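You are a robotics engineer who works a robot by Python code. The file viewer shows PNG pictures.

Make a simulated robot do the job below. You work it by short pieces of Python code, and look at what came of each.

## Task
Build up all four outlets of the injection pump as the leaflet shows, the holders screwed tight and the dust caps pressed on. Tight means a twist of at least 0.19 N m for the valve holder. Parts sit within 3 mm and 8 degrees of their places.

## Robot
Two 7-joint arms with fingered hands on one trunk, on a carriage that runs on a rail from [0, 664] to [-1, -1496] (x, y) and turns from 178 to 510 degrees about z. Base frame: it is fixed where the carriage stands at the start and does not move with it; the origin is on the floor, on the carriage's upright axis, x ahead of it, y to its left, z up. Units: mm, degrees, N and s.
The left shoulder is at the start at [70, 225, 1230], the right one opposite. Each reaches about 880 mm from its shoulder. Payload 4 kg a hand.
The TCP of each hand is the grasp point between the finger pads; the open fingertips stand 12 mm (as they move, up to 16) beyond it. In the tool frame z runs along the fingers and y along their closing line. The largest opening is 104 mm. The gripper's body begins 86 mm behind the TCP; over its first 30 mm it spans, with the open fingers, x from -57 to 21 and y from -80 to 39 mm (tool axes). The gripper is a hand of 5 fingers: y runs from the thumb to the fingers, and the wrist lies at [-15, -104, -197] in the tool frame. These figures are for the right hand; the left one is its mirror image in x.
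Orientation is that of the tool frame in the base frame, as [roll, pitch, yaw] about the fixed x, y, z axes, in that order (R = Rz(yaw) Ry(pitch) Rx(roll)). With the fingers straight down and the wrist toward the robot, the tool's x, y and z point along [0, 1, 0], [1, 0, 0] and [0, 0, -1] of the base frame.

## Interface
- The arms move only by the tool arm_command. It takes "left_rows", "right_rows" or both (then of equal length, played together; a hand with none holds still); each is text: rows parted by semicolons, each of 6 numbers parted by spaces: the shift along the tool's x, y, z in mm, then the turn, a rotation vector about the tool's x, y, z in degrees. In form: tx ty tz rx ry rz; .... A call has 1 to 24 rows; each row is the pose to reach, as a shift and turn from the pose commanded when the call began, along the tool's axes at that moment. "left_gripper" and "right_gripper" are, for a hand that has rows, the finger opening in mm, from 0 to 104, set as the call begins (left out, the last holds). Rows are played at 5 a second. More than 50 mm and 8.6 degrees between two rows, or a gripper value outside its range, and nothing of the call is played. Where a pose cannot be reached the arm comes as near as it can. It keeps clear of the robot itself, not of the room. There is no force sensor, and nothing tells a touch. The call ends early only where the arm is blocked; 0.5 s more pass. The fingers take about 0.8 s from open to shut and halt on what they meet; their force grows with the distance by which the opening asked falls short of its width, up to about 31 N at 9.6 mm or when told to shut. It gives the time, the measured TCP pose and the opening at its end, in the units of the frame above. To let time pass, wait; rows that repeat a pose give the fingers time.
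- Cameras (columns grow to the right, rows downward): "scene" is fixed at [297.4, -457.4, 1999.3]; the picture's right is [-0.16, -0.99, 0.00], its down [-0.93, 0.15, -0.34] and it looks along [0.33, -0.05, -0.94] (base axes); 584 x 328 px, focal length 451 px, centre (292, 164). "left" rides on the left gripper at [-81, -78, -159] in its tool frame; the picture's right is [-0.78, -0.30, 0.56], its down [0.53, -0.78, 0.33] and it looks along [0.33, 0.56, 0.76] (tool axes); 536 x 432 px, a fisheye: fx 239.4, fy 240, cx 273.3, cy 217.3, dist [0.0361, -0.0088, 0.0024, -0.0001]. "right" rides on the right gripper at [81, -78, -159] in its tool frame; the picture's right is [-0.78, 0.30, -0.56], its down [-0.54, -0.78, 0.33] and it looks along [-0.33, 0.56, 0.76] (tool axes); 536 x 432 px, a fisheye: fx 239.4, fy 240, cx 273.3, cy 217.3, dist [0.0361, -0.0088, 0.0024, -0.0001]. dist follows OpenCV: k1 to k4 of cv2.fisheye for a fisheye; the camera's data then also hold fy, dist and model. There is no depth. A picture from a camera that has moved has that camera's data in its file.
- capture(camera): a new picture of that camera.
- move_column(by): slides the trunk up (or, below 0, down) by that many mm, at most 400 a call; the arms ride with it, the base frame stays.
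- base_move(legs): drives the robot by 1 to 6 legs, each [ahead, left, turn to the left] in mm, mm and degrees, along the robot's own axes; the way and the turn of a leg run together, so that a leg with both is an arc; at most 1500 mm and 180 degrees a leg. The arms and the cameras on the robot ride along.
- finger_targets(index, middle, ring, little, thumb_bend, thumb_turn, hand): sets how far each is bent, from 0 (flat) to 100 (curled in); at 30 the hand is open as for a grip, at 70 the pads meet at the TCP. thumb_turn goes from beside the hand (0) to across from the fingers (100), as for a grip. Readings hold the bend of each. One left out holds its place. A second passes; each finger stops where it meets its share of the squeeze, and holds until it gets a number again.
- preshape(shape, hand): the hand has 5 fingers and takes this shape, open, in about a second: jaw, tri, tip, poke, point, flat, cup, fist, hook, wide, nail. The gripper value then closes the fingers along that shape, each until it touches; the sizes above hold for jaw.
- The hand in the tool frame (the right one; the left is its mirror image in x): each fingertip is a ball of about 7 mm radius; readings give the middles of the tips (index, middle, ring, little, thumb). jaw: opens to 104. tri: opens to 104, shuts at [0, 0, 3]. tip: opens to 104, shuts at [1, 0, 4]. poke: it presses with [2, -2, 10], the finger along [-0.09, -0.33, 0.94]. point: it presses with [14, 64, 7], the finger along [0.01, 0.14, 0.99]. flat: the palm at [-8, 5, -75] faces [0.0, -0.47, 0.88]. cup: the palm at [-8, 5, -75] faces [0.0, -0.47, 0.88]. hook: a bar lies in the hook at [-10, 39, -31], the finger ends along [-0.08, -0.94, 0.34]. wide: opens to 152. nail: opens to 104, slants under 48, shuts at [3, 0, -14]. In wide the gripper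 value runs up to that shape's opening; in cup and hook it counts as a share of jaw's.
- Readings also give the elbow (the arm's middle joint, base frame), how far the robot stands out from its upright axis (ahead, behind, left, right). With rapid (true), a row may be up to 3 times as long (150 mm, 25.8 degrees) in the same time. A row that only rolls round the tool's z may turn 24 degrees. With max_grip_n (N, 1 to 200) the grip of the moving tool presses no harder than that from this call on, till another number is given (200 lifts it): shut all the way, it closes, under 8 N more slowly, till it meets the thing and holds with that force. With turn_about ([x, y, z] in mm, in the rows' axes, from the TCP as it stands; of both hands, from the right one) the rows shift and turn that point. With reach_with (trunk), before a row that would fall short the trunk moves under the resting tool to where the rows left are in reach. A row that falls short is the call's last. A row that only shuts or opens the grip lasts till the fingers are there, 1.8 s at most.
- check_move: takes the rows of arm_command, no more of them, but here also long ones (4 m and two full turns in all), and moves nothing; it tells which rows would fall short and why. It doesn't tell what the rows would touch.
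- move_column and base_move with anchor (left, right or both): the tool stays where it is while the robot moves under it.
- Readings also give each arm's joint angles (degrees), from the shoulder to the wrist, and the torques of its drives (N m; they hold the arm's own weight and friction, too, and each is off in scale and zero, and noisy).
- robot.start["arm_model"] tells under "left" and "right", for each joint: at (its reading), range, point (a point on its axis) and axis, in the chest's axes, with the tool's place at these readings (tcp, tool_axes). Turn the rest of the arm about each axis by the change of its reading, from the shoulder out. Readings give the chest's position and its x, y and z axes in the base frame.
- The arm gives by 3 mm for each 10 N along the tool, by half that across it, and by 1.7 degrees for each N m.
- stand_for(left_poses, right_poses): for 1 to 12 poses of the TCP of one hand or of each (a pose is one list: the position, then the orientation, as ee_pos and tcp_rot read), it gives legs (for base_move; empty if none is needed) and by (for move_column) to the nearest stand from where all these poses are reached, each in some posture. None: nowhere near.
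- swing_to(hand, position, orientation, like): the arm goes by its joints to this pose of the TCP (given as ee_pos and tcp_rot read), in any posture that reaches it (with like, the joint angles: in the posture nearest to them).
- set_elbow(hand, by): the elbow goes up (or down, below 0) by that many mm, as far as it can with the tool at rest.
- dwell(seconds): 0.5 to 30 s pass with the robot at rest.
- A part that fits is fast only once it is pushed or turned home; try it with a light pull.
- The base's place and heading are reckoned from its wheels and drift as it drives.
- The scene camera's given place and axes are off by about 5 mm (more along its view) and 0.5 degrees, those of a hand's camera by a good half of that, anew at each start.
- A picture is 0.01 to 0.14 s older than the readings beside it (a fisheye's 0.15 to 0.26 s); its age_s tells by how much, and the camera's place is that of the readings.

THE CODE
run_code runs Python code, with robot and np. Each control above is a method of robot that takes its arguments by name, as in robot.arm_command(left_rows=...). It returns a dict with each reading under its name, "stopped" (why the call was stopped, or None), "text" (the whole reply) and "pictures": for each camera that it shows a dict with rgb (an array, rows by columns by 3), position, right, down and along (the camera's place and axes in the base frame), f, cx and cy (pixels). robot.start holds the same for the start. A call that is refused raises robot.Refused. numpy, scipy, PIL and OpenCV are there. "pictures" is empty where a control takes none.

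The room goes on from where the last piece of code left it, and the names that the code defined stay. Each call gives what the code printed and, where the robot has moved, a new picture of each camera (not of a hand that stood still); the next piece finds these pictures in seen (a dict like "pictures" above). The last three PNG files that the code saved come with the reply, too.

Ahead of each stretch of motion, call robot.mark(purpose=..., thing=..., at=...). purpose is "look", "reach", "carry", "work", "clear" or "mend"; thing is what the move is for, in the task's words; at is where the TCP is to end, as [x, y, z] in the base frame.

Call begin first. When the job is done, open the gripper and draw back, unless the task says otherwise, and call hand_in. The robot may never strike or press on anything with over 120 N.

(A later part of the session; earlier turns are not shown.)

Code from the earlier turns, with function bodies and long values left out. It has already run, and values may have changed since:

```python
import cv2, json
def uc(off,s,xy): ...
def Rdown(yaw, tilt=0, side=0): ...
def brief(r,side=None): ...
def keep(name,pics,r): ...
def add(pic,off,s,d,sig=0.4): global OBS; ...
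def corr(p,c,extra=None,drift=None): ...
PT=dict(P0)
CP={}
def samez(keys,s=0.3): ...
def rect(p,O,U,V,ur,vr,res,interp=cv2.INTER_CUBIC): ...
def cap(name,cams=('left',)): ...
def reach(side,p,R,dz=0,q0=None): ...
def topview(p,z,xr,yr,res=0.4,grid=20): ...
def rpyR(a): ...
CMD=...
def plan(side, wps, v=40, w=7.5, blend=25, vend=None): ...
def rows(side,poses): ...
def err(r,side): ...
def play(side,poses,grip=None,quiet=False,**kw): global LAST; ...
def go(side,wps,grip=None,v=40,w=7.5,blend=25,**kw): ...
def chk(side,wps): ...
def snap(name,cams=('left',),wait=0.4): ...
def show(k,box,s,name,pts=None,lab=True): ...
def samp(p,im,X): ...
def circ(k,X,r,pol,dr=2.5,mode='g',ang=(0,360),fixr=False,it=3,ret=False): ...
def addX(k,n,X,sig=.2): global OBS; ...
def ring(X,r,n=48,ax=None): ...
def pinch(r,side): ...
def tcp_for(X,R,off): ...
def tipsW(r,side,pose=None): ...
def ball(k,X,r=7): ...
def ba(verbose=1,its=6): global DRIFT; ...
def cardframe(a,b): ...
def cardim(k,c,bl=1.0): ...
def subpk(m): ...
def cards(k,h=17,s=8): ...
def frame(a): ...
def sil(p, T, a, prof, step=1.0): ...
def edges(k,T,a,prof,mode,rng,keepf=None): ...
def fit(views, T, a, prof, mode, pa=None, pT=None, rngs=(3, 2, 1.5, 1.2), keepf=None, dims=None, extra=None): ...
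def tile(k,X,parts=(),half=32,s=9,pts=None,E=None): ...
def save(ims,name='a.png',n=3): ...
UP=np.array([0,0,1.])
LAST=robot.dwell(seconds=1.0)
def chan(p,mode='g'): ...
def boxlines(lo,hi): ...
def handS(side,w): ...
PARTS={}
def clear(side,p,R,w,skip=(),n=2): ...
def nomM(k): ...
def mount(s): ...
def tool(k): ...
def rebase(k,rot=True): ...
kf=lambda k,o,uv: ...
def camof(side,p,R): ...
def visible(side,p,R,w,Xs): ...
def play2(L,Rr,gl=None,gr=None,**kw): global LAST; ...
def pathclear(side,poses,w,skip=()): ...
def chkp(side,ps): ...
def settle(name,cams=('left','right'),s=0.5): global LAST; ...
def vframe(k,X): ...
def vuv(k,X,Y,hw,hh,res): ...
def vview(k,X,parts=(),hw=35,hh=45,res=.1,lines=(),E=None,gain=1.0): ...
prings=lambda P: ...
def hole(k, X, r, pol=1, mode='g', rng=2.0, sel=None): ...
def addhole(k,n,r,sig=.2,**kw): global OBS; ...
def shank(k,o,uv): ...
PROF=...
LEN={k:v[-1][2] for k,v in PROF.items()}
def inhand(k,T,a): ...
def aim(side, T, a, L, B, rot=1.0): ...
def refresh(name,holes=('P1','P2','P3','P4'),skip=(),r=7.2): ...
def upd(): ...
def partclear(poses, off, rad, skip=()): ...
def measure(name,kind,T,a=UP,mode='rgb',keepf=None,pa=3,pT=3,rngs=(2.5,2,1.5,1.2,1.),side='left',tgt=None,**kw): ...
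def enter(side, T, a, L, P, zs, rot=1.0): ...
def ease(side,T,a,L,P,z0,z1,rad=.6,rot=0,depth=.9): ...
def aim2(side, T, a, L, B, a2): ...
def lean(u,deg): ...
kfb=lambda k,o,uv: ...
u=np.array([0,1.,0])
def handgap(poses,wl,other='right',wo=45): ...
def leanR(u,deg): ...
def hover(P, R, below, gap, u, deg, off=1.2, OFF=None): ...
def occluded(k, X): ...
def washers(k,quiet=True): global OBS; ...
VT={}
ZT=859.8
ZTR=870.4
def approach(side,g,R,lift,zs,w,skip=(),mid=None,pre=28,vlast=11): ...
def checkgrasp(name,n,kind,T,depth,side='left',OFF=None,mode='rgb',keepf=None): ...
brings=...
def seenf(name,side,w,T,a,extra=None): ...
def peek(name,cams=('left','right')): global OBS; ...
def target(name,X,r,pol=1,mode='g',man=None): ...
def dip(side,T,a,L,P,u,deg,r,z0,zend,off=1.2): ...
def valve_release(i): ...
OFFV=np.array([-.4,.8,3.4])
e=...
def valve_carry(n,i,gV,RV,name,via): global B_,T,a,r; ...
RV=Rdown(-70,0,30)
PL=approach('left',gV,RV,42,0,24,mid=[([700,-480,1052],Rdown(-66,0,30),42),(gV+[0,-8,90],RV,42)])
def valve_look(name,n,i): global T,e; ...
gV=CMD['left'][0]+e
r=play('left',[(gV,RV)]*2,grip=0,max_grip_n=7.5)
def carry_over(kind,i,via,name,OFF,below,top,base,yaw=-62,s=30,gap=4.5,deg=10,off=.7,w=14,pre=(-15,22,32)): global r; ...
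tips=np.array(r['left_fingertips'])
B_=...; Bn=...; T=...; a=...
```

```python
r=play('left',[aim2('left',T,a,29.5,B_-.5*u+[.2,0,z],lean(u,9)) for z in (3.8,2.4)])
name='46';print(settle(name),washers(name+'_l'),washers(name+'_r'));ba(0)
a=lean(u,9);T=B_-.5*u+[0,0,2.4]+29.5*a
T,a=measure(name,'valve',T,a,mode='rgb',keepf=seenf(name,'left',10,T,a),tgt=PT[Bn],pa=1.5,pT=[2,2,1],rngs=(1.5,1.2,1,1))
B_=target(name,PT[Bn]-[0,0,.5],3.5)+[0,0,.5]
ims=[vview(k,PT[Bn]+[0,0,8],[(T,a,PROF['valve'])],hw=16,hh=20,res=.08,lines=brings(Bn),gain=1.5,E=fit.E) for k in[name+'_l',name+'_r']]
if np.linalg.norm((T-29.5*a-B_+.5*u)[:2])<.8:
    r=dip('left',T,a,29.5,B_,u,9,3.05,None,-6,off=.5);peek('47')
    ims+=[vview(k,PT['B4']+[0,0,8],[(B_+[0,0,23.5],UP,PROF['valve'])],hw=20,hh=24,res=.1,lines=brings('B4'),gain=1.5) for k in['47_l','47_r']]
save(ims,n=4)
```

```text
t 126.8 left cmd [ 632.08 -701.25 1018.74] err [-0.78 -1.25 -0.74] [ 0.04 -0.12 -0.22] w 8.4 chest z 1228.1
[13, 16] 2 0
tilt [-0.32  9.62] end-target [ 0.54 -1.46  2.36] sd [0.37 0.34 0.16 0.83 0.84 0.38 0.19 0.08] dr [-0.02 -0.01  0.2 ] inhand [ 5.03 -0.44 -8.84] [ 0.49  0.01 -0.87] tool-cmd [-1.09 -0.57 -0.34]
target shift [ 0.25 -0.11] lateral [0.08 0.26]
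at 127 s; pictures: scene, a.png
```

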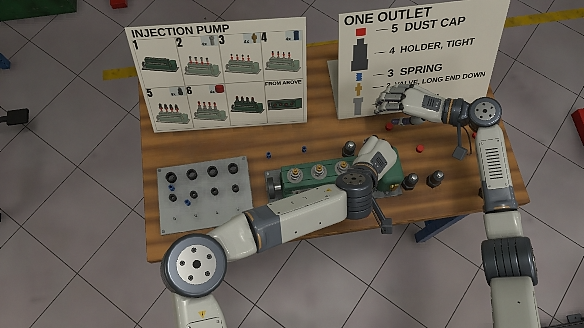

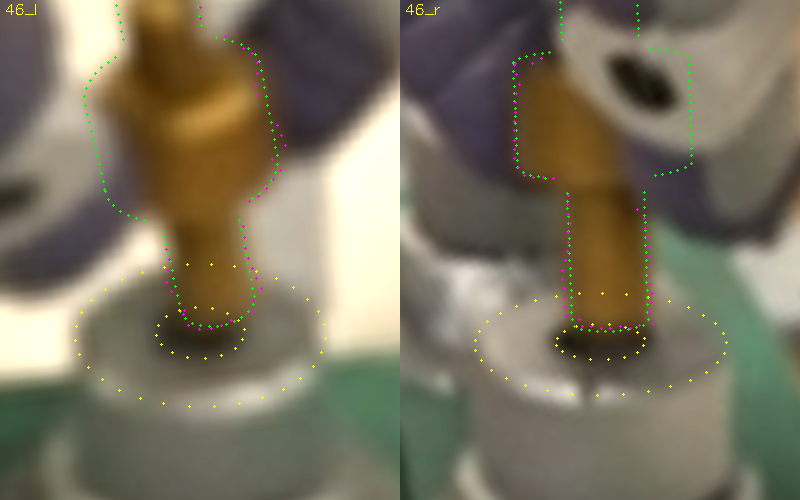

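```python
r=dip('left',T,a,29.5,B_+[0,-.3,0],u,9.5,3.05,1.6,-6,off=.55);peek('47')
save([vview(k,PT['B4']+[0,0,8],[(B_+[0,0,23.5],UP,PROF['valve'])],hw=24,hh=24,res=.1,lines=brings('B4'),gain=1.5) for k in['47_l','47_r']])
```

```text
t 129.3 left cmd [ 631.9  -703.52 1010.66] err [-1.5  -0.38  0.04] [-0.    0.12 -0.08] w 8.8 chest z 1228.1
left tool-cmd [-2.18 -0.56  0.88]
right tool-cmd [-0.38  0.03  1.46]
at 129 s; pictures: scene, left, a.png
```

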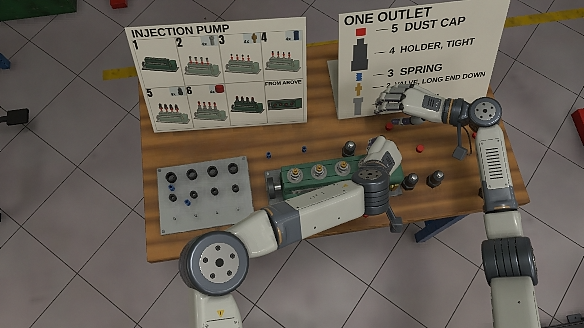

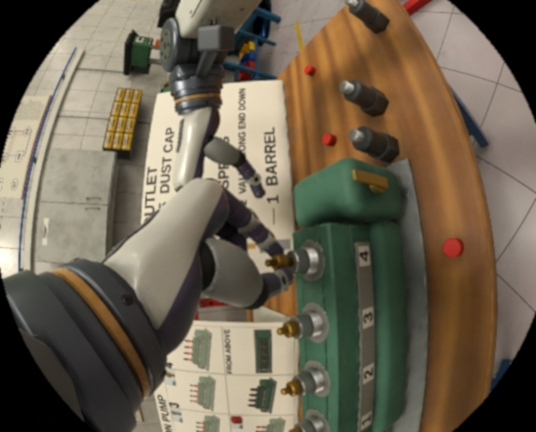

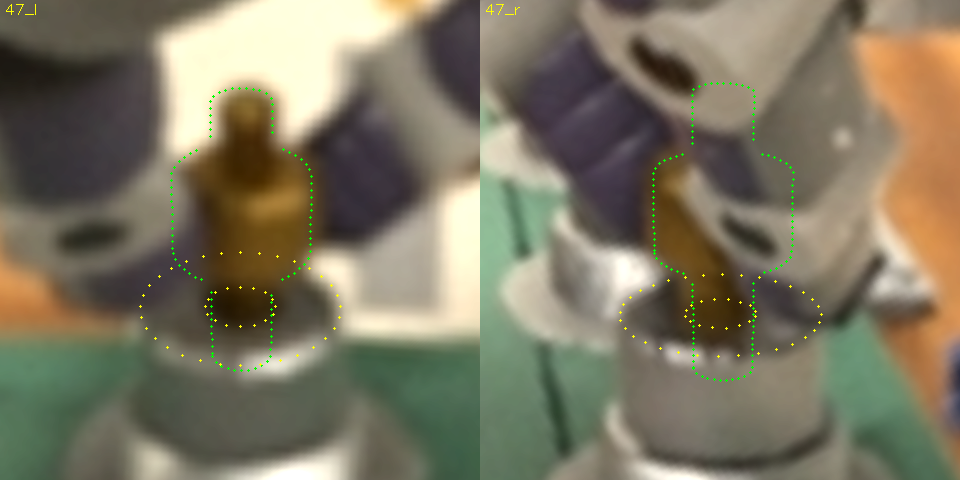

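```python
ba(0)
SV={'S1':['7_l','8_l','10_l','41_l'],'S2':['7_l','44_l','41_l','4_l'],'S3':['8_l','44_l','4_l','27_l'],'S4':['8_l','44_l','4_l','45_r']}
PROF['spring']=[(5.8,0,19.3)];LEN['spring']=19.3;ST={};ims=[]
for n,ks in SV.items():
    T0=PT['U'+n[1]].copy();T0[2]=(ZTR if n in('S1','S2') else ZT)+19.3
    T_,a_=fit(ks,T0,UP,PROF['spring'],'blue',pa=.01,pT=[2,2,1],dims=True,rngs=(1.5,1.2,1));print(n,T_,T_-T0,fit.sd[:3],fit.dr);ST[n]=T_
    ims+=[vview(k,T_-[0,0,10],[(T_,a_,PROF['spring'])],hw=13,hh=15,res=.1,gain=1.5) for k in ks]
save(ims,n=8)
PARTS['v4']=(*PT['P4'][:2],7,PT['B4'][2]+18)
for i in '1234':PARTS['v'+i]=(*PT['P'+i][:2],7,PT['B'+i][2]+18)
for n in ST:PARTS[n]=(*ST[n][:2],5.9,ST[n][2])
def best(side,X,w,skip,yaws,ss,tl=(0,),OFF=None,top=6,q0=None):
    out=[]
    for yaw in yaws:
        for s in ss:
          for t in tl:
            R=Rdown(yaw,t,s);g=tcp_for(X,R,OFFV if OFF is None else OFF);c=clear(side,g,R,w,skip=skip,n=2);out.append((c[0][0],yaw,s,t,c,g,R))
    out.sort(key=lambda o:-o[0]);n=0
    for o in out:
        q,e=reach(side,o[5],o[6],q0=q0 or [60,20,-50,60,50,-55,-30])
        if e<1 and q[3]>18:print('  ',o[1:4],o[4],np.round(q));n+=1
        if n>=top:break
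for n in ST:
    print(n);best('left',ST[n]-[0,0,6.5],21,[n,'table','tray'],range(-105,31,15),range(-20,41,10))
```

```text
S1 [ 676.65 -214.37  889.59] [-0.23  0.59 -0.11] [0.06 0.09 0.22] [-0.06]
S2 [ 630.96 -252.19  890.39] [-0.35  0.42  0.69] [0.05 0.06 0.11] [0.04]
S3 [ 731.6  -475.09  880.41] [-0.62  0.04  1.31] [0.08 0.07 0.13] [-0.06]
S4 [ 733.85 -572.3   880.15] [-0.68  0.25  1.05] [0.1  0.14 0.14] [-0.29]
S1
   (-90, 30, 0) [(12.3, 'sb0', 7), (12.7, 'ss0', 1)] [  44.   40.  -26.   60.   87.  -71. -107.]
   (-90, 20, 0) [(12.1, 'sb0', 7), (13.7, 'ss0', 1)] [  52.   37.  -30.   49.   85.  -80. -104.]
   (-90, 10, 0) [(12.0, 'sb0', 7), (14.7, 'ss0', 1)] [  62.   30.  -32.   31.   80.  -88. -106.]
   (-90, 40, 0) [(10.9, 'ss0', 2), (12.4, 'sb0', 7)] [  36.   42.  -21.   68.   88.  -63. -112.]
   (-75, 0, 0) [(9.3, 'sb0', 0), (11.3, 'ss0', 7)] [ 65.  28. -32.  24.  77. -86. -91.]
   (-75, 10, 0) [(9.2, 'sb0', 0), (11.2, 'ss0', 7)] [ 54.  36. -32.  48.  81. -78. -85.]
S2
   (30, 0, 0) [(9.5, 'ss1', 0), (10.6, 'sp1', 7)] [ 32.  29. -23.  92.  10. -87.  48.]
   (30, -10, 0) [(9.4, 'ss1', 0), (10.6, 'sp1', 7)] [ 26.  28. -13.  95.  14. -81.  47.]
   (30, -20, 0) [(9.3, 'ss1', 0), (10.5, 'sp1', 7)] [ 21.  24.  -3.  96.  18. -75.  42.]
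   (30, 10, 0) [(8.9, 'ss1', 1), (10.7, 'sp1', 7)] [ 41.  33. -38.  89.  12. -92.  53.]
   (30, 20, 0) [(7.7, 'ss1', 1), (10.7, 'sp1', 7)] [ 43.  28. -40.  84.   5. -98.  48.]
   (-105, 10, 0) [(6.9, 'ss1', 0), (7.2, 'ss0', 8)] [  55.   34.  -35.   48.   85.  -94. -106.]
S3
   (-75, 10, 0) [(31.3, 'plate', 7), (33.3, 'upper', 24)] [ 62.  10. -43.  40.  70. -65. -68.]
   (-60, 0, 0) [(26.9, 'plate', 7), (43.3, 'disc', 12)] [ 63.   9. -41.  35.  68. -65. -51.]
   (-60, 10, 0) [(26.9, 'plate', 7), (30.9, 'disc', 12)] [ 59.  14. -47.  51.  62. -59. -43.]
   (-45, 0, 0) [(23.1, 'plate', 7), (28.2, 'v1', 38)] [ 59.  13. -45.  48.  60. -59. -27.]
   (-45, -10, 0) [(23.0, 'plate', 7), (43.2, 'disc', 11)] [ 63.   9. -39.  34.  67. -63. -35.]
   (-30, -10, 0) [(20.0, 'plate', 7), (30.7, 'v1', 38)] [ 58.  14. -43.  49.  58. -59. -10.]
S4
   (-30, -20, 0) [(18.2, 'upper', 23), (20.1, 'lower', 12)] [ 62.   1. -40.  32.  62. -55. -13.]
   (-45, -10, 0) [(14.7, 'v1', 38), (20.8, 'v2', 38)] [ 67.  -3. -40.  22.  64. -57. -33.]
   (-30, -10, 0) [(9.7, 'upper', 23), (10.4, 'v2', 38)] [ 61.   2. -45.  41.  52. -55.  -4.]
   (-15, -20, 0) [(4.0, 'upper', 35), (9.7, 'lower', 12)] [ 56.   4. -41.  48.  46. -54.  15.]
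   (-60, 10, 0) [(2.7, 'v1', 39), (4.3, 'upper', 23)] [ 62.   2. -50.  42.  57. -55. -38.]
   (-90, 20, 0) [(2.3, 'upper', 38), (9.9, 'P1', 38)] [ 63.   1. -44.  35.  69. -60. -82.]
at 129 s; pictures: none, as the robot has not moved
```

```python
PROF['spring']=[(5.8,0,20)];LEN['spring']=20
for n in ST:ST[n][2]=(ZTR if n in('S1','S2') else ZT)+20.1
p,R=CMD['left'];CMD_=p
play('left',[(p+[.7,0,-2],R),(p+[1,0,-3.8],R)],quiet=True)
robot.mark(purpose='clear',thing='valve',at=list(CMD['left'][0]))
play('left',[CMD['left']],grip=22)
CMD['left']=(CMD['left'][0]+[-1,-.3,0],CMD['left'][1])
RS=Rdown(-36,0,-17);gS=tcp_for(ST['S4']-[0,0,6.5],RS,OFFV);print(clear('left',gS,RS,22,['S4','table'],3),reach('left',gS,RS))
PL=approach('left',gS,RS,36,0,22,mid=[([725,-590,1040],Rdown(-40,0,-8),40),(gS+[0,0,90],RS,42)])
def spring_look(name,n,i,prev):
    global T,e
    print(settle(name));washers(name+'_r');washers(name+'_l');ba(0)
    T,e=checkgrasp(name,n,'spring',ST[n],6.5,mode='blue',OFF=OFFV)
    t=tipsW(LAST,'left',tool(name+'_l'));Bn='B%d'%i
    save([vview(k,ST[n]-[0,0,10],[(ST[n],UP,PROF['spring'])],gain=1.3,hw=30,hh=30,res=.12,E=fit.E,lines=[ball(k,t[0]),ball(k,t[4])]) for k in[name+'_l',name+'_r']]+[vview(name+'_r',PT[Bn]+[0,0,10],prev,gain=1.4,hw=30,hh=30,res=.12,lines=brings(Bn))])
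if chkp('left',PL):
    robot.mark(purpose='reach',thing='spring',at=list(gS))
    r=play('left',PL);spring_look('48','S4',4,[(PT['B4']+[0,0,17.9],UP,PROF['valve'][:2])])
```

```text
t 131.3 left cmd [ 632.9  -703.52 1006.86] err [-1.1  -0.98  0.14] [-0.    0.12  0.02] w 22.1 chest z 1230.2
[(20.8, 'v1', 38), (21.3, 'upper', 23), (22.7, 'plate', 7)] (array([ 64.25,  -2.4 , -33.27,  25.68,  58.54, -57.66, -23.43]), np.float64(0.057020072048099724))
15 [(2.2, 'v4'), (9.0, 'v4'), (19.6, 'v4'), (20.4, 'v3'), (25.3, 'v3'), (41.3, 'v3'), (51.8, 'v2'), (62.5, 'v2'), (57.2, 'upper'), (49.3, 'upper'), (38.8, 'upper'), (15.8, 'S4'), (7.4, 'S4'), (4.3, 'S4'), (4.3, 'S4')]
every row is in reach
t 134.7 left cmd [ 734.01 -570.71  876.53] err [ 0.09  1.31 -0.43] [-0.16  0.12 -0.2 ] w 22.1 chest z 1226.7
[11, 15]
S4 seen-map [-0.22 -0.05 -0.  ] tool-cmd [-0.61  0.37  0.1 ] error [ 0.4  -0.42 -0.1 ] in tool [-0.07  0.57  0.13]
at 135 s; pictures: scene, left, a.png
```

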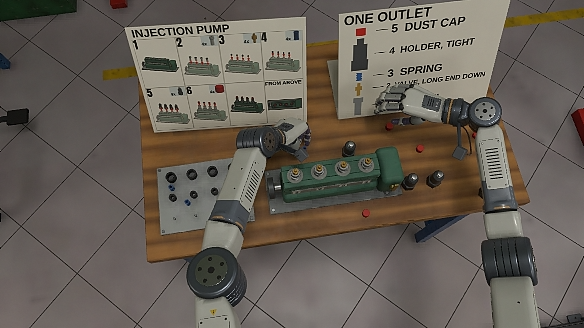

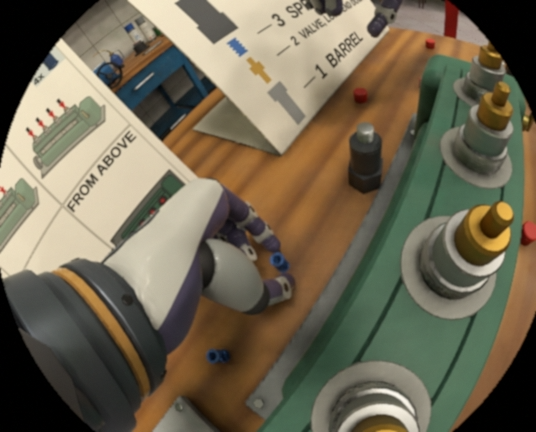

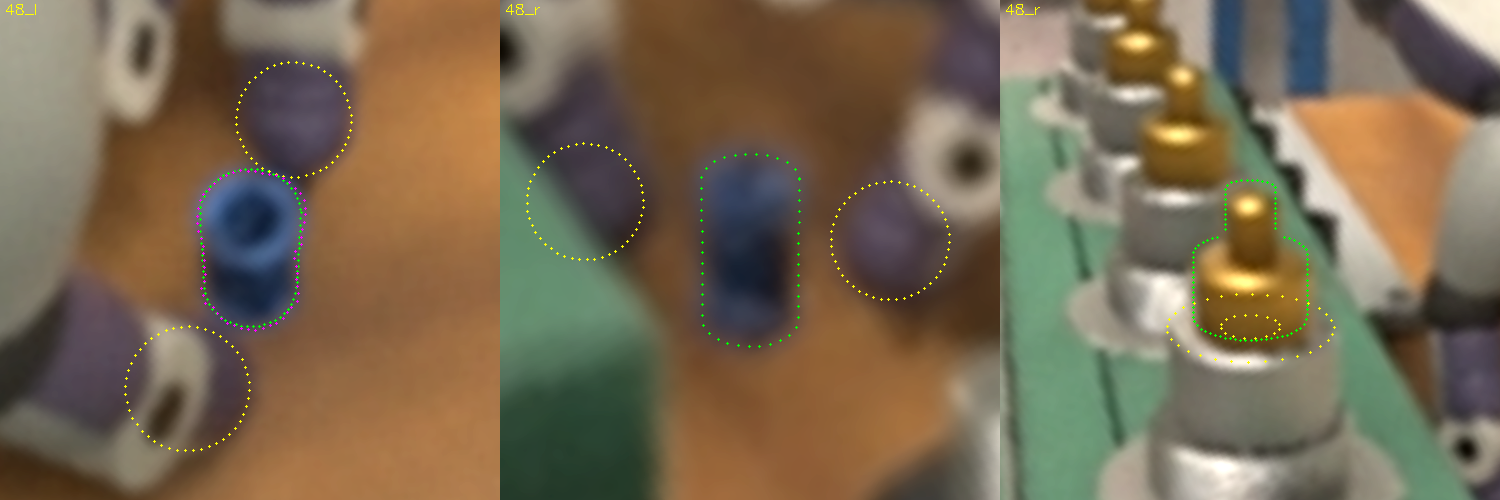

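```python
PROF['vtop']=[(2.65,0,8.2),(6.7,8.2,17.2)];LEN['vtop']=17.2
VS={};ims=[]
for i,ks in {1:['38_l','39_l','42_l','41_l','41_r','36_r'],2:['42_l','45_l','48_l','41_r','44_r'],3:['45_l','46_l','48_l','44_r'],4:['48_l','48_r']}.items():
    T_,a_=fit(ks,PT['B%d'%i]+[.3,.3,17.2],UP,PROF['vtop'],'rgb',pa=.5,pT=[1,1,1],dims=True,rngs=(1.5,1.2,1),keepf=lambda k,o,uv:o[:,2]>-15.5);VS[i]=T_;print(i,T_-PT['B%d'%i],a_*57.3,fit.sd[:3],fit.dr)
    ims+=[vview(k,T_-[0,0,8],[(T_,a_,PROF['vtop'])],hw=13,hh=15,res=.1,gain=1.3) for k in (ks[0],ks[-1])]
rebase('48_l');gS=CMD['left'][0]+e
r=play('left',[(gS,RS)]*2,grip=0,max_grip_n=7.5);print(r['left_fingertips'])
tips=np.array(r['left_fingertips']);del PARTS['S4']
INS=np.array([-.7,.7,2.8])
if 18<tips[0,1]-tips[4,1]<27:
    T,a=carry_over('spring',1,[(gS+[0,0,24],RS,12),(gS+[-3,8,165],RS,42)],'49',INS,13.5,6.5,VS[1],yaw=-45,s=-17,gap=4,deg=7,off=-.4,w=12,pre=(22,-4,26))
    name='49'
    T,a=measure(name,'spring',T,a,mode='blue',keepf=seenf(name,'left',9,T,a),tgt=VS[1],pa=4,pT=[3,3,2],rngs=(3,2,1.5,1.2,1))
    save([vview(k,VS[1]+[0,0,4],[(T,a,PROF['spring']),(VS[1],UP,PROF['vtop'])],hw=18,hh=24,res=.07,gain=1.5,E=fit.E) for k in[name+'_l',name+'_r']],'b.png')
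save(ims,n=8)
```

```text
1 [ 0.37 -0.41 16.41] [ 0.12  0.07 57.3 ] [0.1  0.06 0.08] [0.28 0.19]
2 [ 0.33  0.99 16.3 ] [ 0.24 -0.19 57.3 ] [0.07 0.08 0.09] [0.16 0.11]
3 [-0.13  0.21 16.74] [ 0.7   0.03 57.3 ] [0.06 0.09 0.06] [0.24 0.16]
4 [-0.28 -0.31 16.84] [ 0.25 -0.03 57.3 ] [0.11 0.38 0.14] [0.06 0.2 ]
rebase 48_l [-0.61  0.37  0.1 ] [-0.02  0.05 -0.16]
t 136.1 left cmd [ 733.8  -570.76  876.53] err [1.2  1.06 0.47] [-0.08  0.06 -0.2 ] w 7.8 chest z 1226.7
[[-1.5, 9.8, 3.7], [8.0, -4.1, -46.7], [25.0, -6.9, -55.2], [36.2, -9.1, -61.7], [-0.3, -15.2, 3.0]]
12 (7.9, 'v1', 7, 11) [(38.4, 'plate'), (38.4, 'plate'), (38.2, 'plate'), (56.4, 'lower'), (55.6, 'lower'), (64.9, 'upper'), (57.4, 'upper'), (25.4, 'v1'), (19.8, 'v1'), (9.6, 'v1'), (4.2, 'v1'), (1.4, 'v1')] 163.1
Traceback (most recent call last):
  File "code80", line 12, in <module>
    T,a=carry_over('spring',1,[(gS+[0,0,24],RS,12),(gS+[-3,8,165],RS,42)],'49',INS,13.5,6.5,VS[1],yaw=-45,s=-17,gap=4,deg=7,off=-.4,w=12,pre=(22,-4,26))
    ^^^
TypeError: cannot unpack non-iterable NoneType object
at 136 s; pictures: scene, left
```

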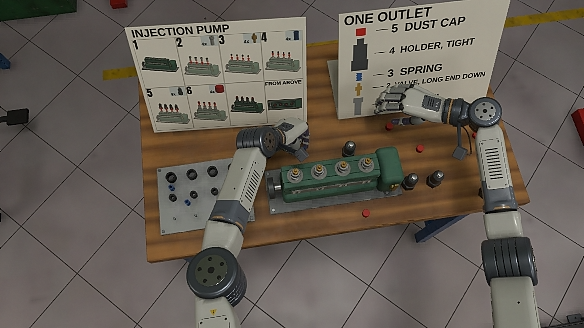

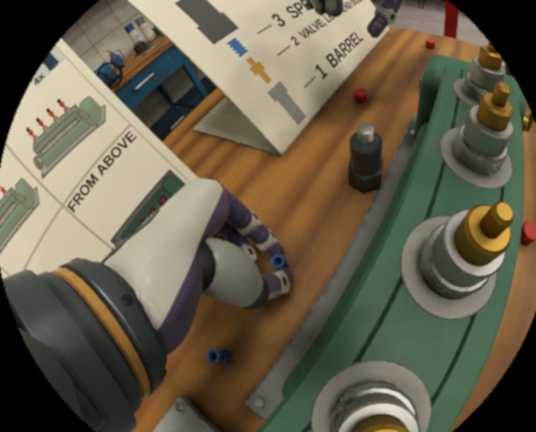

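```python
save(ims,n=8)
for i in range(1,5):VS[i][2]=PT['B%d'%i][2]+16.7;PARTS['v%d'%i]=(*VS[i][:2],7,VS[i][2])
PROF['vtop']=[(2.85,0,7.8),(6.9,7.8,16.7)];LEN['vtop']=16.7
def carry_over(kind,i,via,name,OFF,below,top,base,yaw=-62,s=30,gap=4.5,deg=10,off=.7,w=14,pre=(-15,22,32)):
    global r
    hov,RI=hover(base,Rdown(yaw,0,s),below,gap,u,deg,off=off,OFF=OFF)
    PL=plan('left',via+[(hov+pre,RI,42),(hov+[0,0,9],RI,22),(hov,RI,6)],blend=25)
    pc=partclear(PL,below,6);print(len(PL),pathclear('left',PL,w),pc,handgap(PL,w))
    robot.mark(purpose='carry',thing=kind,at=list(hov-[0,0,12]))
    assert min(x[0] for x in pc[3:-3])>10 and pathclear('left',PL[3:],w)[0]>6 and chkp('left',PL)
    r=play('left',PL);print(r['left_fingertips']);print(settle(name),washers(name+'_l'),washers(name+'_r'));ba(0)
    p,R=tool(name+'_l');a=lean(u,deg);return p+R@OFF+top*a,a
T,a=carry_over('spring',1,[(gS+[0,0,24],RS,12),(gS+[-3,8,165],RS,42)],'49',INS,13.5,6.5,VS[1],yaw=-45,s=-17,gap=5,deg=7,off=-.4,w=12,pre=(22,-4,26))
name='49'
T,a=measure(name,'spring',T,a,mode='blue',keepf=seenf(name,'left',9,T,a),tgt=VS[1],pa=4,pT=[3,3,2],rngs=(3,2,1.5,1.2,1))
save([vview(k,VS[1]+[0,0,4],[(T,a,PROF['spring']),(VS[1],UP,PROF['vtop'])],hw=18,hh=24,res=.07,gain=1.5,E=fit.E) for k in[name+'_l',name+'_r']],'b.png')
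```

```text
12 (10.4, 'v1', 7, 11) [(38.4, 'plate'), (38.4, 'plate'), (38.2, 'plate'), (56.4, 'lower'), (55.6, 'lower'), (64.9, 'upper'), (57.8, 'upper'), (26.1, 'v1'), (22.4, 'v1'), (12.2, 'v1'), (6.8, 'v1'), (4.0, 'v1')] 163.1
every row is in reach
t 138.8 left cmd [ 631.21 -525.85 1034.29] err [ 0.59  1.45 -0.89] [ 0.07 -0.04 -0.03] w 7.8 chest z 1226.9
[[-0.5, 8.6, 3.5], [8.4, -2.0, -58.1], [24.4, -4.1, -65.6], [36.8, -5.5, -70.9], [0.3, -13.2, 3.7]]
[21, 16] 1 0
tilt [2.5 5. ] end-target [-1.19  2.62  4.41] sd [0.22 0.23 0.22 1.16 1.32 0.15] dr [-0.19] inhand [-2.53 -0.06 -3.2 ] [-0.28  0.05 -0.96] tool-cmd [ 0.23  1.02 -0.24]
at 139 s; pictures: scene, left, b.png
```

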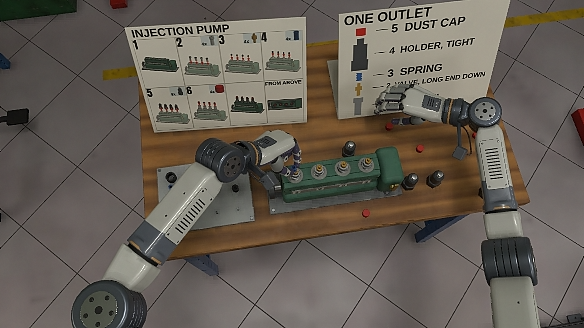

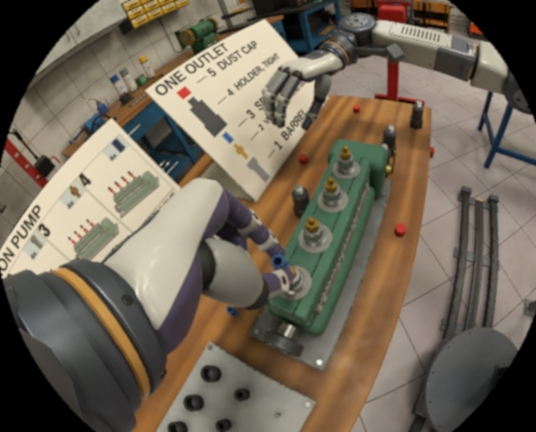

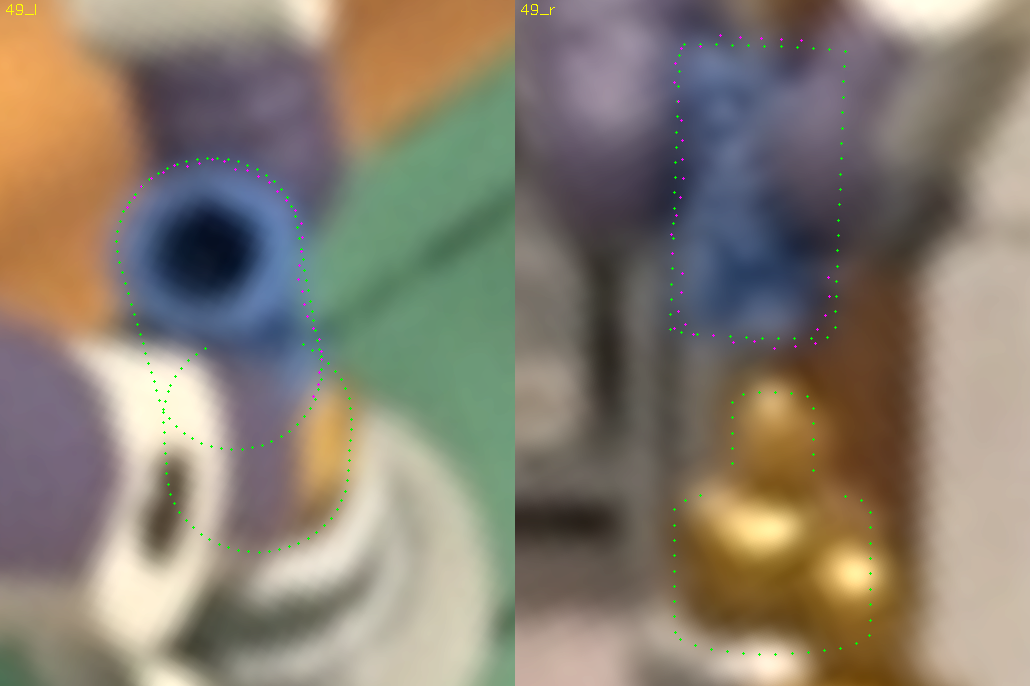

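```python
def stacklines(i):return [ring(PT['W%d'%i],20.1,60),ring(PT['P%d'%i],11.8,40),ring(PT['B%d'%i],10.2,36)]
r=play('left',[aim2('left',T,a,20,VS[1]+.2*u+[-.1,0,z],lean(u,6)) for z in (4,2.6)])
name='50';print(settle(name),washers(name+'_l'),washers(name+'_r'));ba(0)
a=lean(u,6);T=VS[1]+[0,0,2.6]+20*a
T,a=measure(name,'spring',T,a,mode='blue',keepf=seenf(name,'left',9,T,a),tgt=VS[1],pa=2,pT=[2,2,1],rngs=(2,1.5,1.2,1))
save([vview(k,VS[1]+[0,0,2],[(T,a,PROF['spring']),(VS[1],UP,PROF['vtop'])],hw=26,hh=30,res=.09,gain=1.2,E=fit.E,lines=stacklines(1) if k[-1]=='l' else []) for k in[name+'_l',name+'_r']]+[vview(name+'_l',VS[2]-[0,0,10],[(VS[2],UP,PROF['vtop'])],hw=26,hh=30,res=.09,gain=1.2,lines=stacklines(2))])
```

```text
t 140.1 left cmd [ 631.58 -527.97 1032.52] err [-0.28  0.77 -2.22] [-0.17 -0.06  0.22] w 7.8 chest z 1226.9
[20, 16] 3 1
tilt [-0.06  7.52] end-target [-0.01 -0.94  1.94] sd [0.22 0.23 0.22 0.98 1.08 0.16] dr [-0.21] inhand [-2.78 -0.22 -3.53] [-0.27  0.04 -0.96] tool-cmd [ 0.53  0.34 -1.35]
at 141 s; pictures: scene, a.png
```

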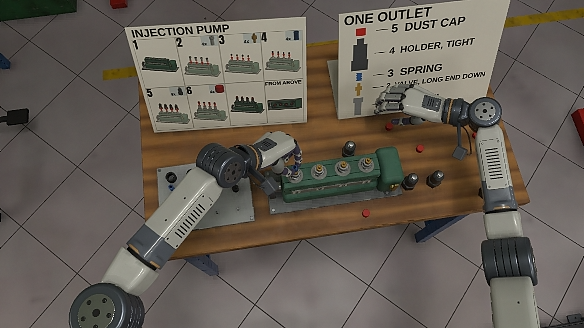

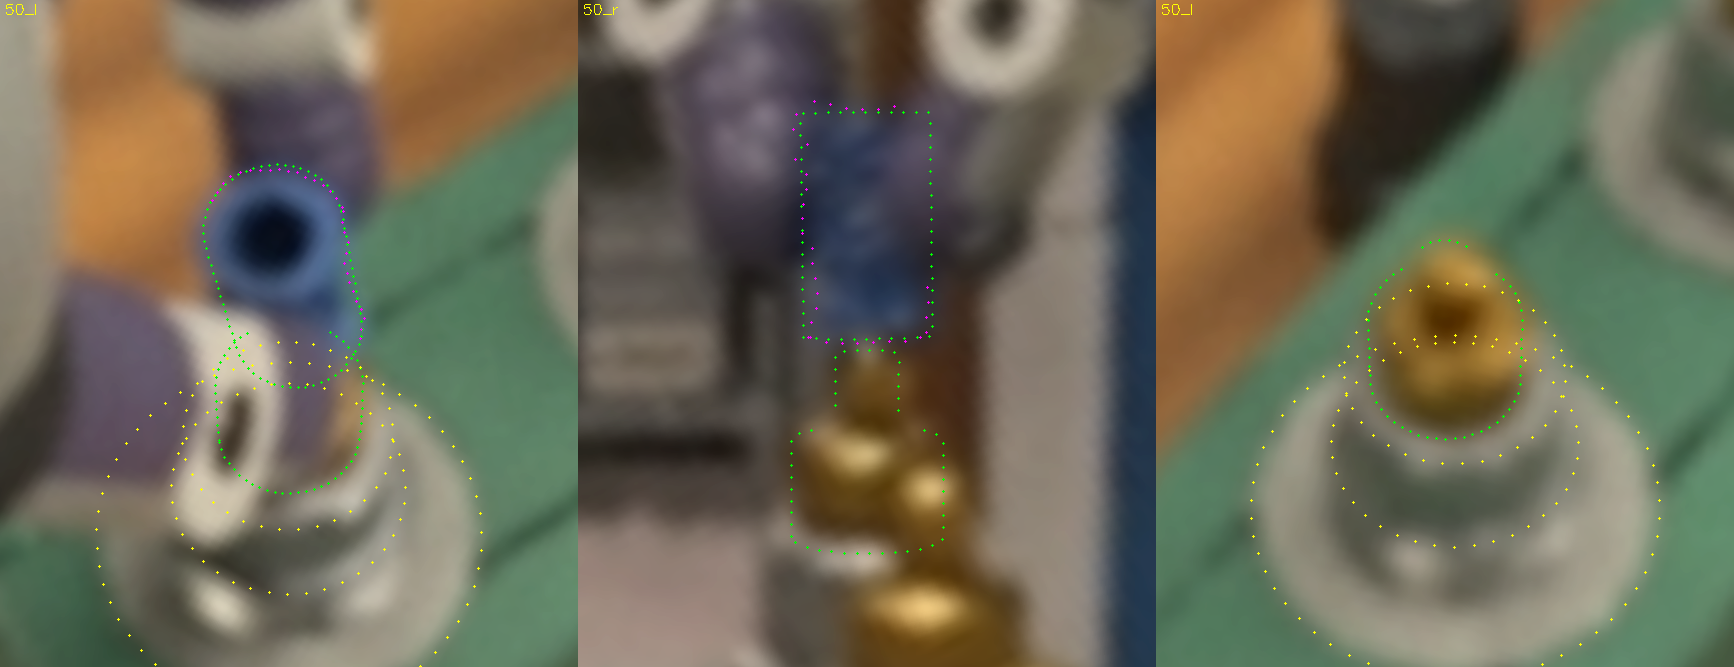

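```python
def slip(side,T,a,L,P,u,deg,z0,zend):
    st=([(.2,z0,deg)] if z0 else [])+[(.2,.5,deg),(.2,-.5,deg),(0,-1.6,deg*.8),(-.1,-2.8,deg*.45),(0,-4,deg*.15),(0,zend,0),(0,zend,0)]
    return play(side,[aim2(side,T,a,L,P+u*o+[0,0,z],lean(u,d)) for o,z,d in st])
r=slip('left',T,a,20,VS[1]+[0,-.2,0],u,7,1.5,-5.2);peek('51')
save([vview(k,VS[1]+[0,0,2],[(VS[1]+[0,0,14.8],UP,PROF['spring']),(VS[1],UP,PROF['vtop'])],hw=20,hh=24,res=.09,gain=1.3) for k in['51_l','51_r']])
```

```text
t 142.4 left cmd [ 631.61 -529.48 1025.58] err [ 0.69  0.78 -0.18] [-0.07 -0.04  0.17] w 7.8 chest z 1226.9
left tool-cmd [ 0.76  0.44 -0.39]
right tool-cmd [-0.45  0.17  1.5 ]
at 142 s; pictures: scene, left, a.png
```

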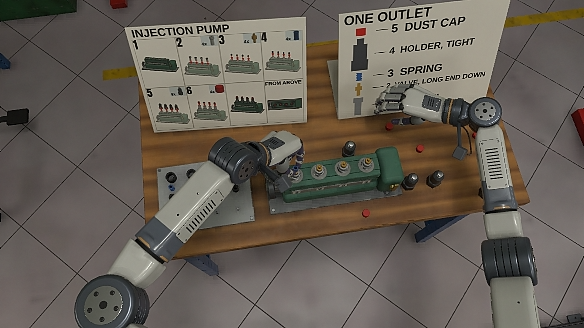

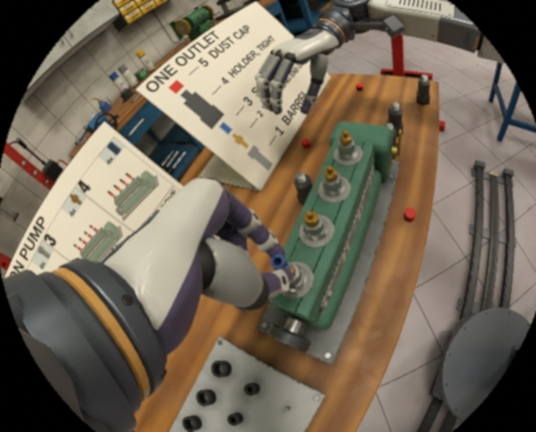

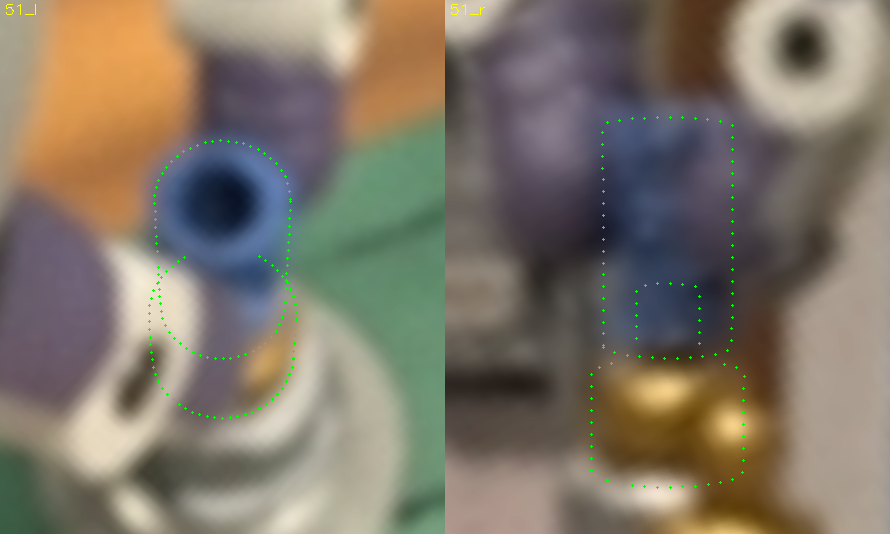

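```python
def spring_release(i,dz):
    p,R=CMD['left']
    play('left',[(p+[0,0,-dz*.6],R),(p+[0,0,-dz],R)],quiet=True)
    robot.mark(purpose='clear',thing='spring',at=list(CMD['left'][0]))
    play('left',[CMD['left']],grip=22)
    PARTS['v%d'%i]=(*VS[i][:2],7,PT['B%d'%i][2]+29)
spring_release(1,3.2)
RS=Rdown(-70,0,12);gS=tcp_for(ST['S3']-[0,0,6.5],RS,OFFV);print(clear('left',gS,RS,22,['S3','table'],3),reach('left',gS,RS))
PL=approach('left',gS,RS,30,0,22,mid=[([722,-482,1040],Rdown(-62,0,5),36),(gS+[0,0,90],RS,42)])
sprs=lambda i:[(VS[i]+[0,0,12.2],UP,PROF['spring']),(VS[i],UP,PROF['vtop'])]
if chkp('left',PL):
    robot.mark(purpose='reach',thing='spring',at=list(gS))
    r=play('left',PL);spring_look('52','S3',1,sprs(1))
```

```text
t 144.3 left cmd [ 631.61 -529.48 1022.38] err [ 0.09  0.28 -1.98] [-0.    0.03  0.14] w 21.2 chest z 1226.9
[(29.0, 'upper', 24), (29.5, 'plate', 7), (31.6, 'tray', 8)] (array([ 58.35,  11.82, -41.29,  47.11,  63.58, -62.55, -59.04]), np.float64(0.030132961033551252))
13 [(2.4, 'v1'), (10.1, 'v1'), (17.6, 'v1'), (35.3, 'v1'), (60.9, 'v1'), (74.5, 'upper'), (66.9, 'upper'), (63.6, 'upper'), (37.7, 'S3'), (14.6, 'S3'), (6.9, 'S3'), (4.3, 'S3'), (4.3, 'S3')]
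every row is in reach
t 147.3 left cmd [ 731.03 -474.45  876.81] err [ 1.07  0.65 -0.81] [-0.25  0.12  0.06] w 21.0 chest z 1227.1
[16, 16]
S3 seen-map [ 0.48 -0.34  0.  ] tool-cmd [ 1.19  0.44 -0.39] error [-0.7  -0.78  0.39] in tool [-0.82  0.49 -0.57]
at 148 s; pictures: scene, left, a.png
```

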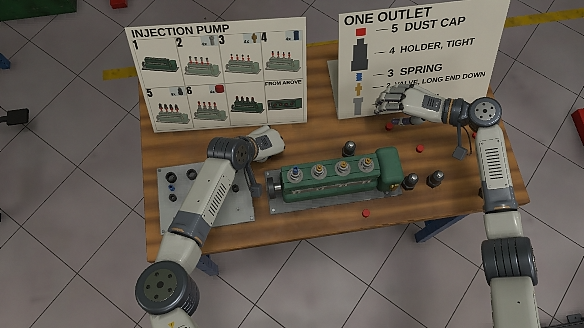

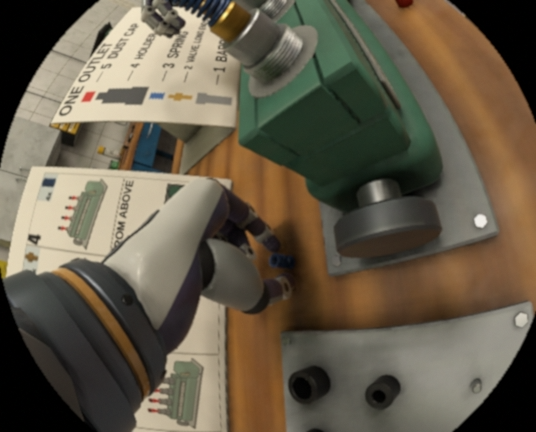

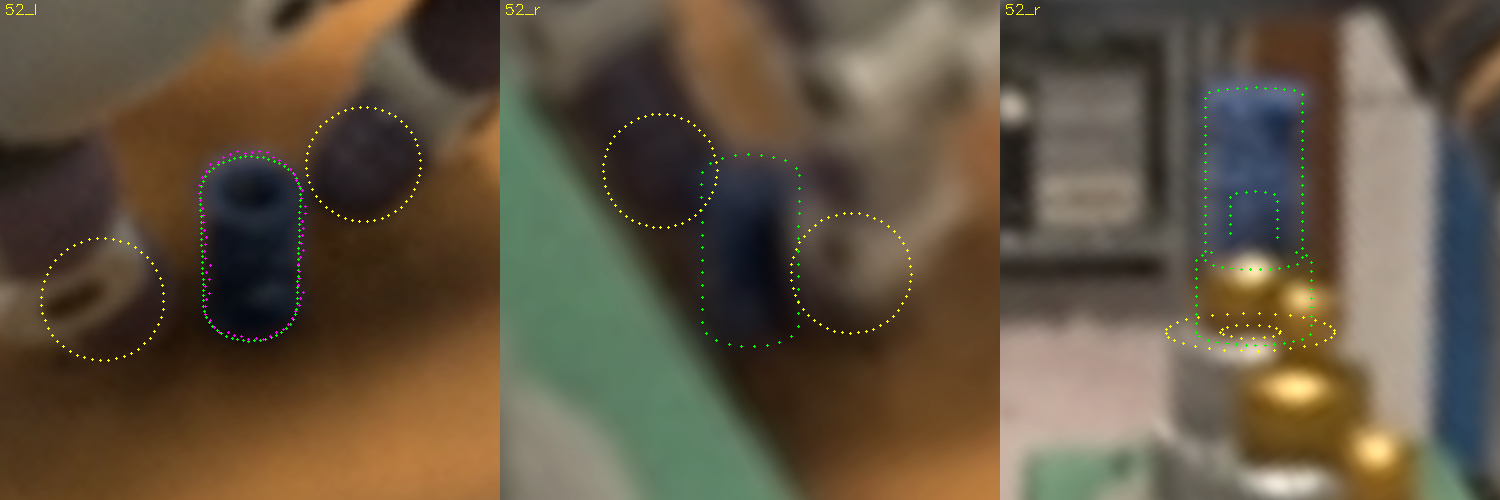

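```python
def spring_measure(name,i,T,a,first=True):
    T,a=measure(name,'spring',T,a,mode='blue',keepf=seenf(name,'left',9,T,a),tgt=VS[i],pa=4 if first else 2,pT=[3,3,2] if first else [2,2,1],rngs=(3,2,1.5,1.2,1) if first else (2,1.5,1.2,1));E=fit.E
    def kf(k,o,uv):
        ok=(o[:,2]>-15.5)&seenf(name,'left',9,VS[i],UP)(k,o,uv);h=sil(CP[k],T,a,PROF['spring'])[1][0][1].astype(np.float32)
        return ok&np.array([cv2.pointPolygonTest(h,(float(q[0]),float(q[1])),True)<-1.5 for q in uv])
    V_,_=fit([name+'_l',name+'_r'],VS[i],UP,PROF['vtop'],'rgb',pa=.01,pT=[.5,.5,.05],dims=True,rngs=(1.5,1.2,1),keepf=kf);print('stem',V_-VS[i],fit.sd[:2],'end-stem',T-20*a-V_)
    E={k:(None,np.vstack([E[k][1],fit.E[k][1]])) for k in E}
    save([vview(k,VS[i]+[0,0,3],[(T,a,PROF['spring']),(V_,UP,PROF['vtop'])],hw=18,hh=26,res=.08,gain=1.4,E=E) for k in[name+'_l',name+'_r']])
    return T,a,V_
def spring_grip(n,name):
    global gS,r
    rebase(name+'_l');gS=CMD['left'][0]+e
    r=play('left',[(gS,RS)]*2,grip=0,max_grip_n=7.5);print(r['left_fingertips'])
    tips=np.array(r['left_fingertips']);del PARTS[n];assert 18<tips[0,1]-tips[4,1]<27
VS[2][:2]=PT['B2'][:2]+[.25,.5]
spring_grip('S3','52');INS=np.array([-.8,.2,2.8])
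T,a=carry_over('spring',2,[(gS+[0,0,24],RS,12),(gS+[-5,-8,175],RS,42)],'53',INS,13.5,6.5,VS[2],yaw=-62,s=12,gap=4.5,deg=7,off=-.2,w=12,pre=(24,8,28))
T,a,V_=spring_measure('53',2,T,a)
```

```text
rebase 52_l [ 1.19  0.44 -0.39] [-0.06  0.19 -0.  ]
t 148.7 left cmd [ 731.52 -474.78  876.81] err [-0.12 -0.42  0.69] [-0.25  0.12  0.06] w 7.3 chest z 1227.1
[[-1.4, 10.0, 4.1], [9.1, -4.7, -46.8], [24.8, -7.3, -56.4], [35.6, -7.8, -62.4], [0.1, -13.9, 2.6]]
13 (10.2, 'v2', 7, 12) [(36.7, 'plate'), (36.7, 'plate'), (36.4, 'plate'), (56.2, 'lower'), (54.4, 'lower'), (63.8, 'upper'), (63.7, 'upper'), (44.1, 'v1'), (30.0, 'v2'), (22.2, 'v2'), (12.2, 'v2'), (6.8, 'v2'), (3.9, 'v2')] 185.3
every row is in reach
t 151.6 left cmd [ 630.67 -584.35 1034.36] err [-1.07 -0.15 -1.06] [ 0.11 -0.11 -0.11] w 5.9 chest z 1226.1
[[-1.0, 9.1, 3.2], [8.5, -1.9, -57.6], [24.8, -5.8, -65.3], [36.9, -3.9, -69.3], [0.2, -12.5, 2.5]]
[14, 16] 0 0
tilt [3.57 1.03] end-target [-2.24  2.1   4.44] sd [0.32 0.31 0.17 1.13 1.41 0.18] dr [-0.13] inhand [ 0.5   0.55 -4.4 ] [ 0.22  0.12 -0.97] tool-cmd [-0.94  0.14 -0.8 ]
stem [ 0.27  0.09 -0.  ] [0.17 0.19] end-stem [-2.5   2.01  4.44]
at 152 s; pictures: scene, left, a.png
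```

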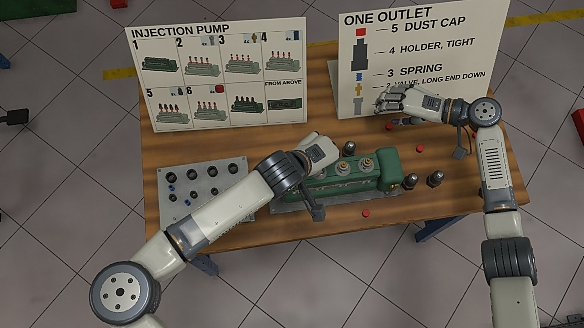

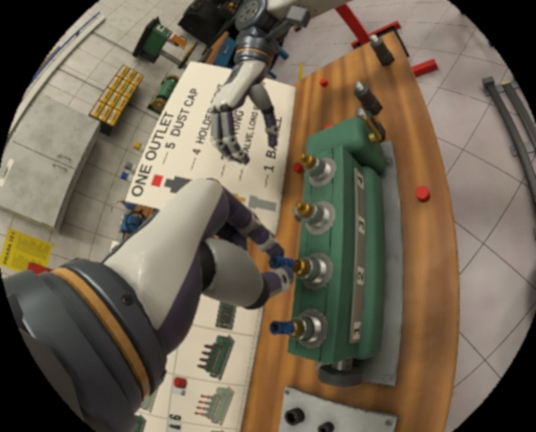

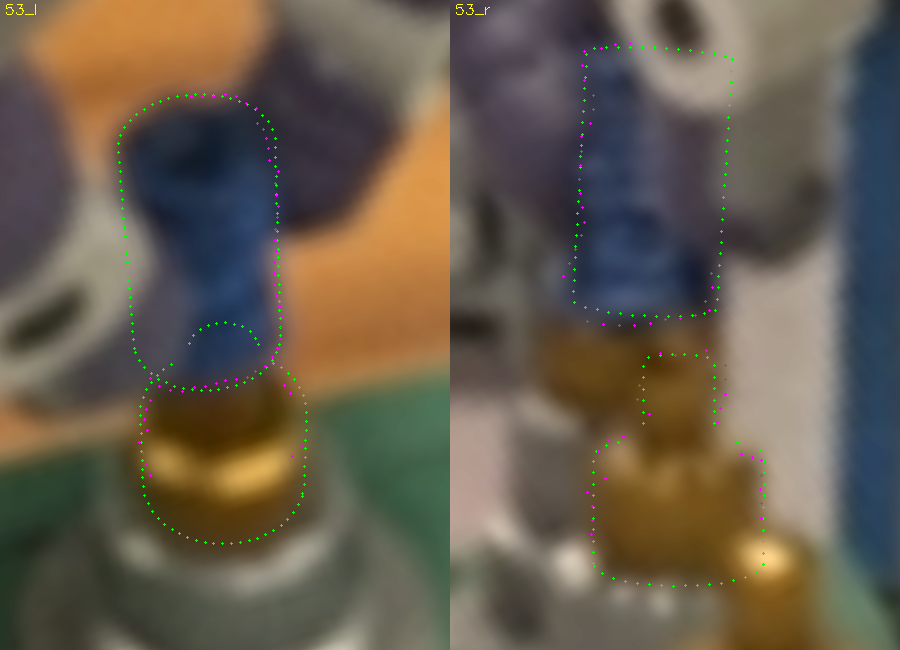

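```python
def shrink(T,a,L,a0,f=.7):
    b=a0+f*(a-a0);b/=np.linalg.norm(b);return T-L*a+L*b,b
T,a=shrink(T,a,20,lean(u,7))
B0=T-20*a;tg=V_+.2*u;tg[:2]=B0[:2]+(tg-B0)[:2]*[1,.85]
r=play('left',[aim2('left',T,a,20,tg+[0,0,z],lean(u,6)) for z in (4,2.6)])
name='54';print(settle(name),washers(name+'_l'),washers(name+'_r'));ba(0)
a=lean(u,6);T,a,V_=spring_measure(name,2,V_+[0,0,2.6]+20*a,a,False)
```

```text
t 153.0 left cmd [ 632.46 -584.97 1032.55] err [-2.26 -0.43 -0.35] [-0.11 -0.23 -0.15] w 6.7 chest z 1226.1
[14, 15] 2 0
tilt [-0.94  5.43] end-target [ 0.66 -0.13  3.26] sd [0.29 0.29 0.16 0.96 1.15 0.17] dr [-0.72] inhand [-0.06  0.94 -4.42] [ 0.19  0.09 -0.98] tool-cmd [-0.92  0.42 -0.23]
stem [0.25 0.04 0.  ] [0.15 0.15] end-stem [ 0.4  -0.17  3.26]
at 153 s; pictures: scene, left, a.png
```

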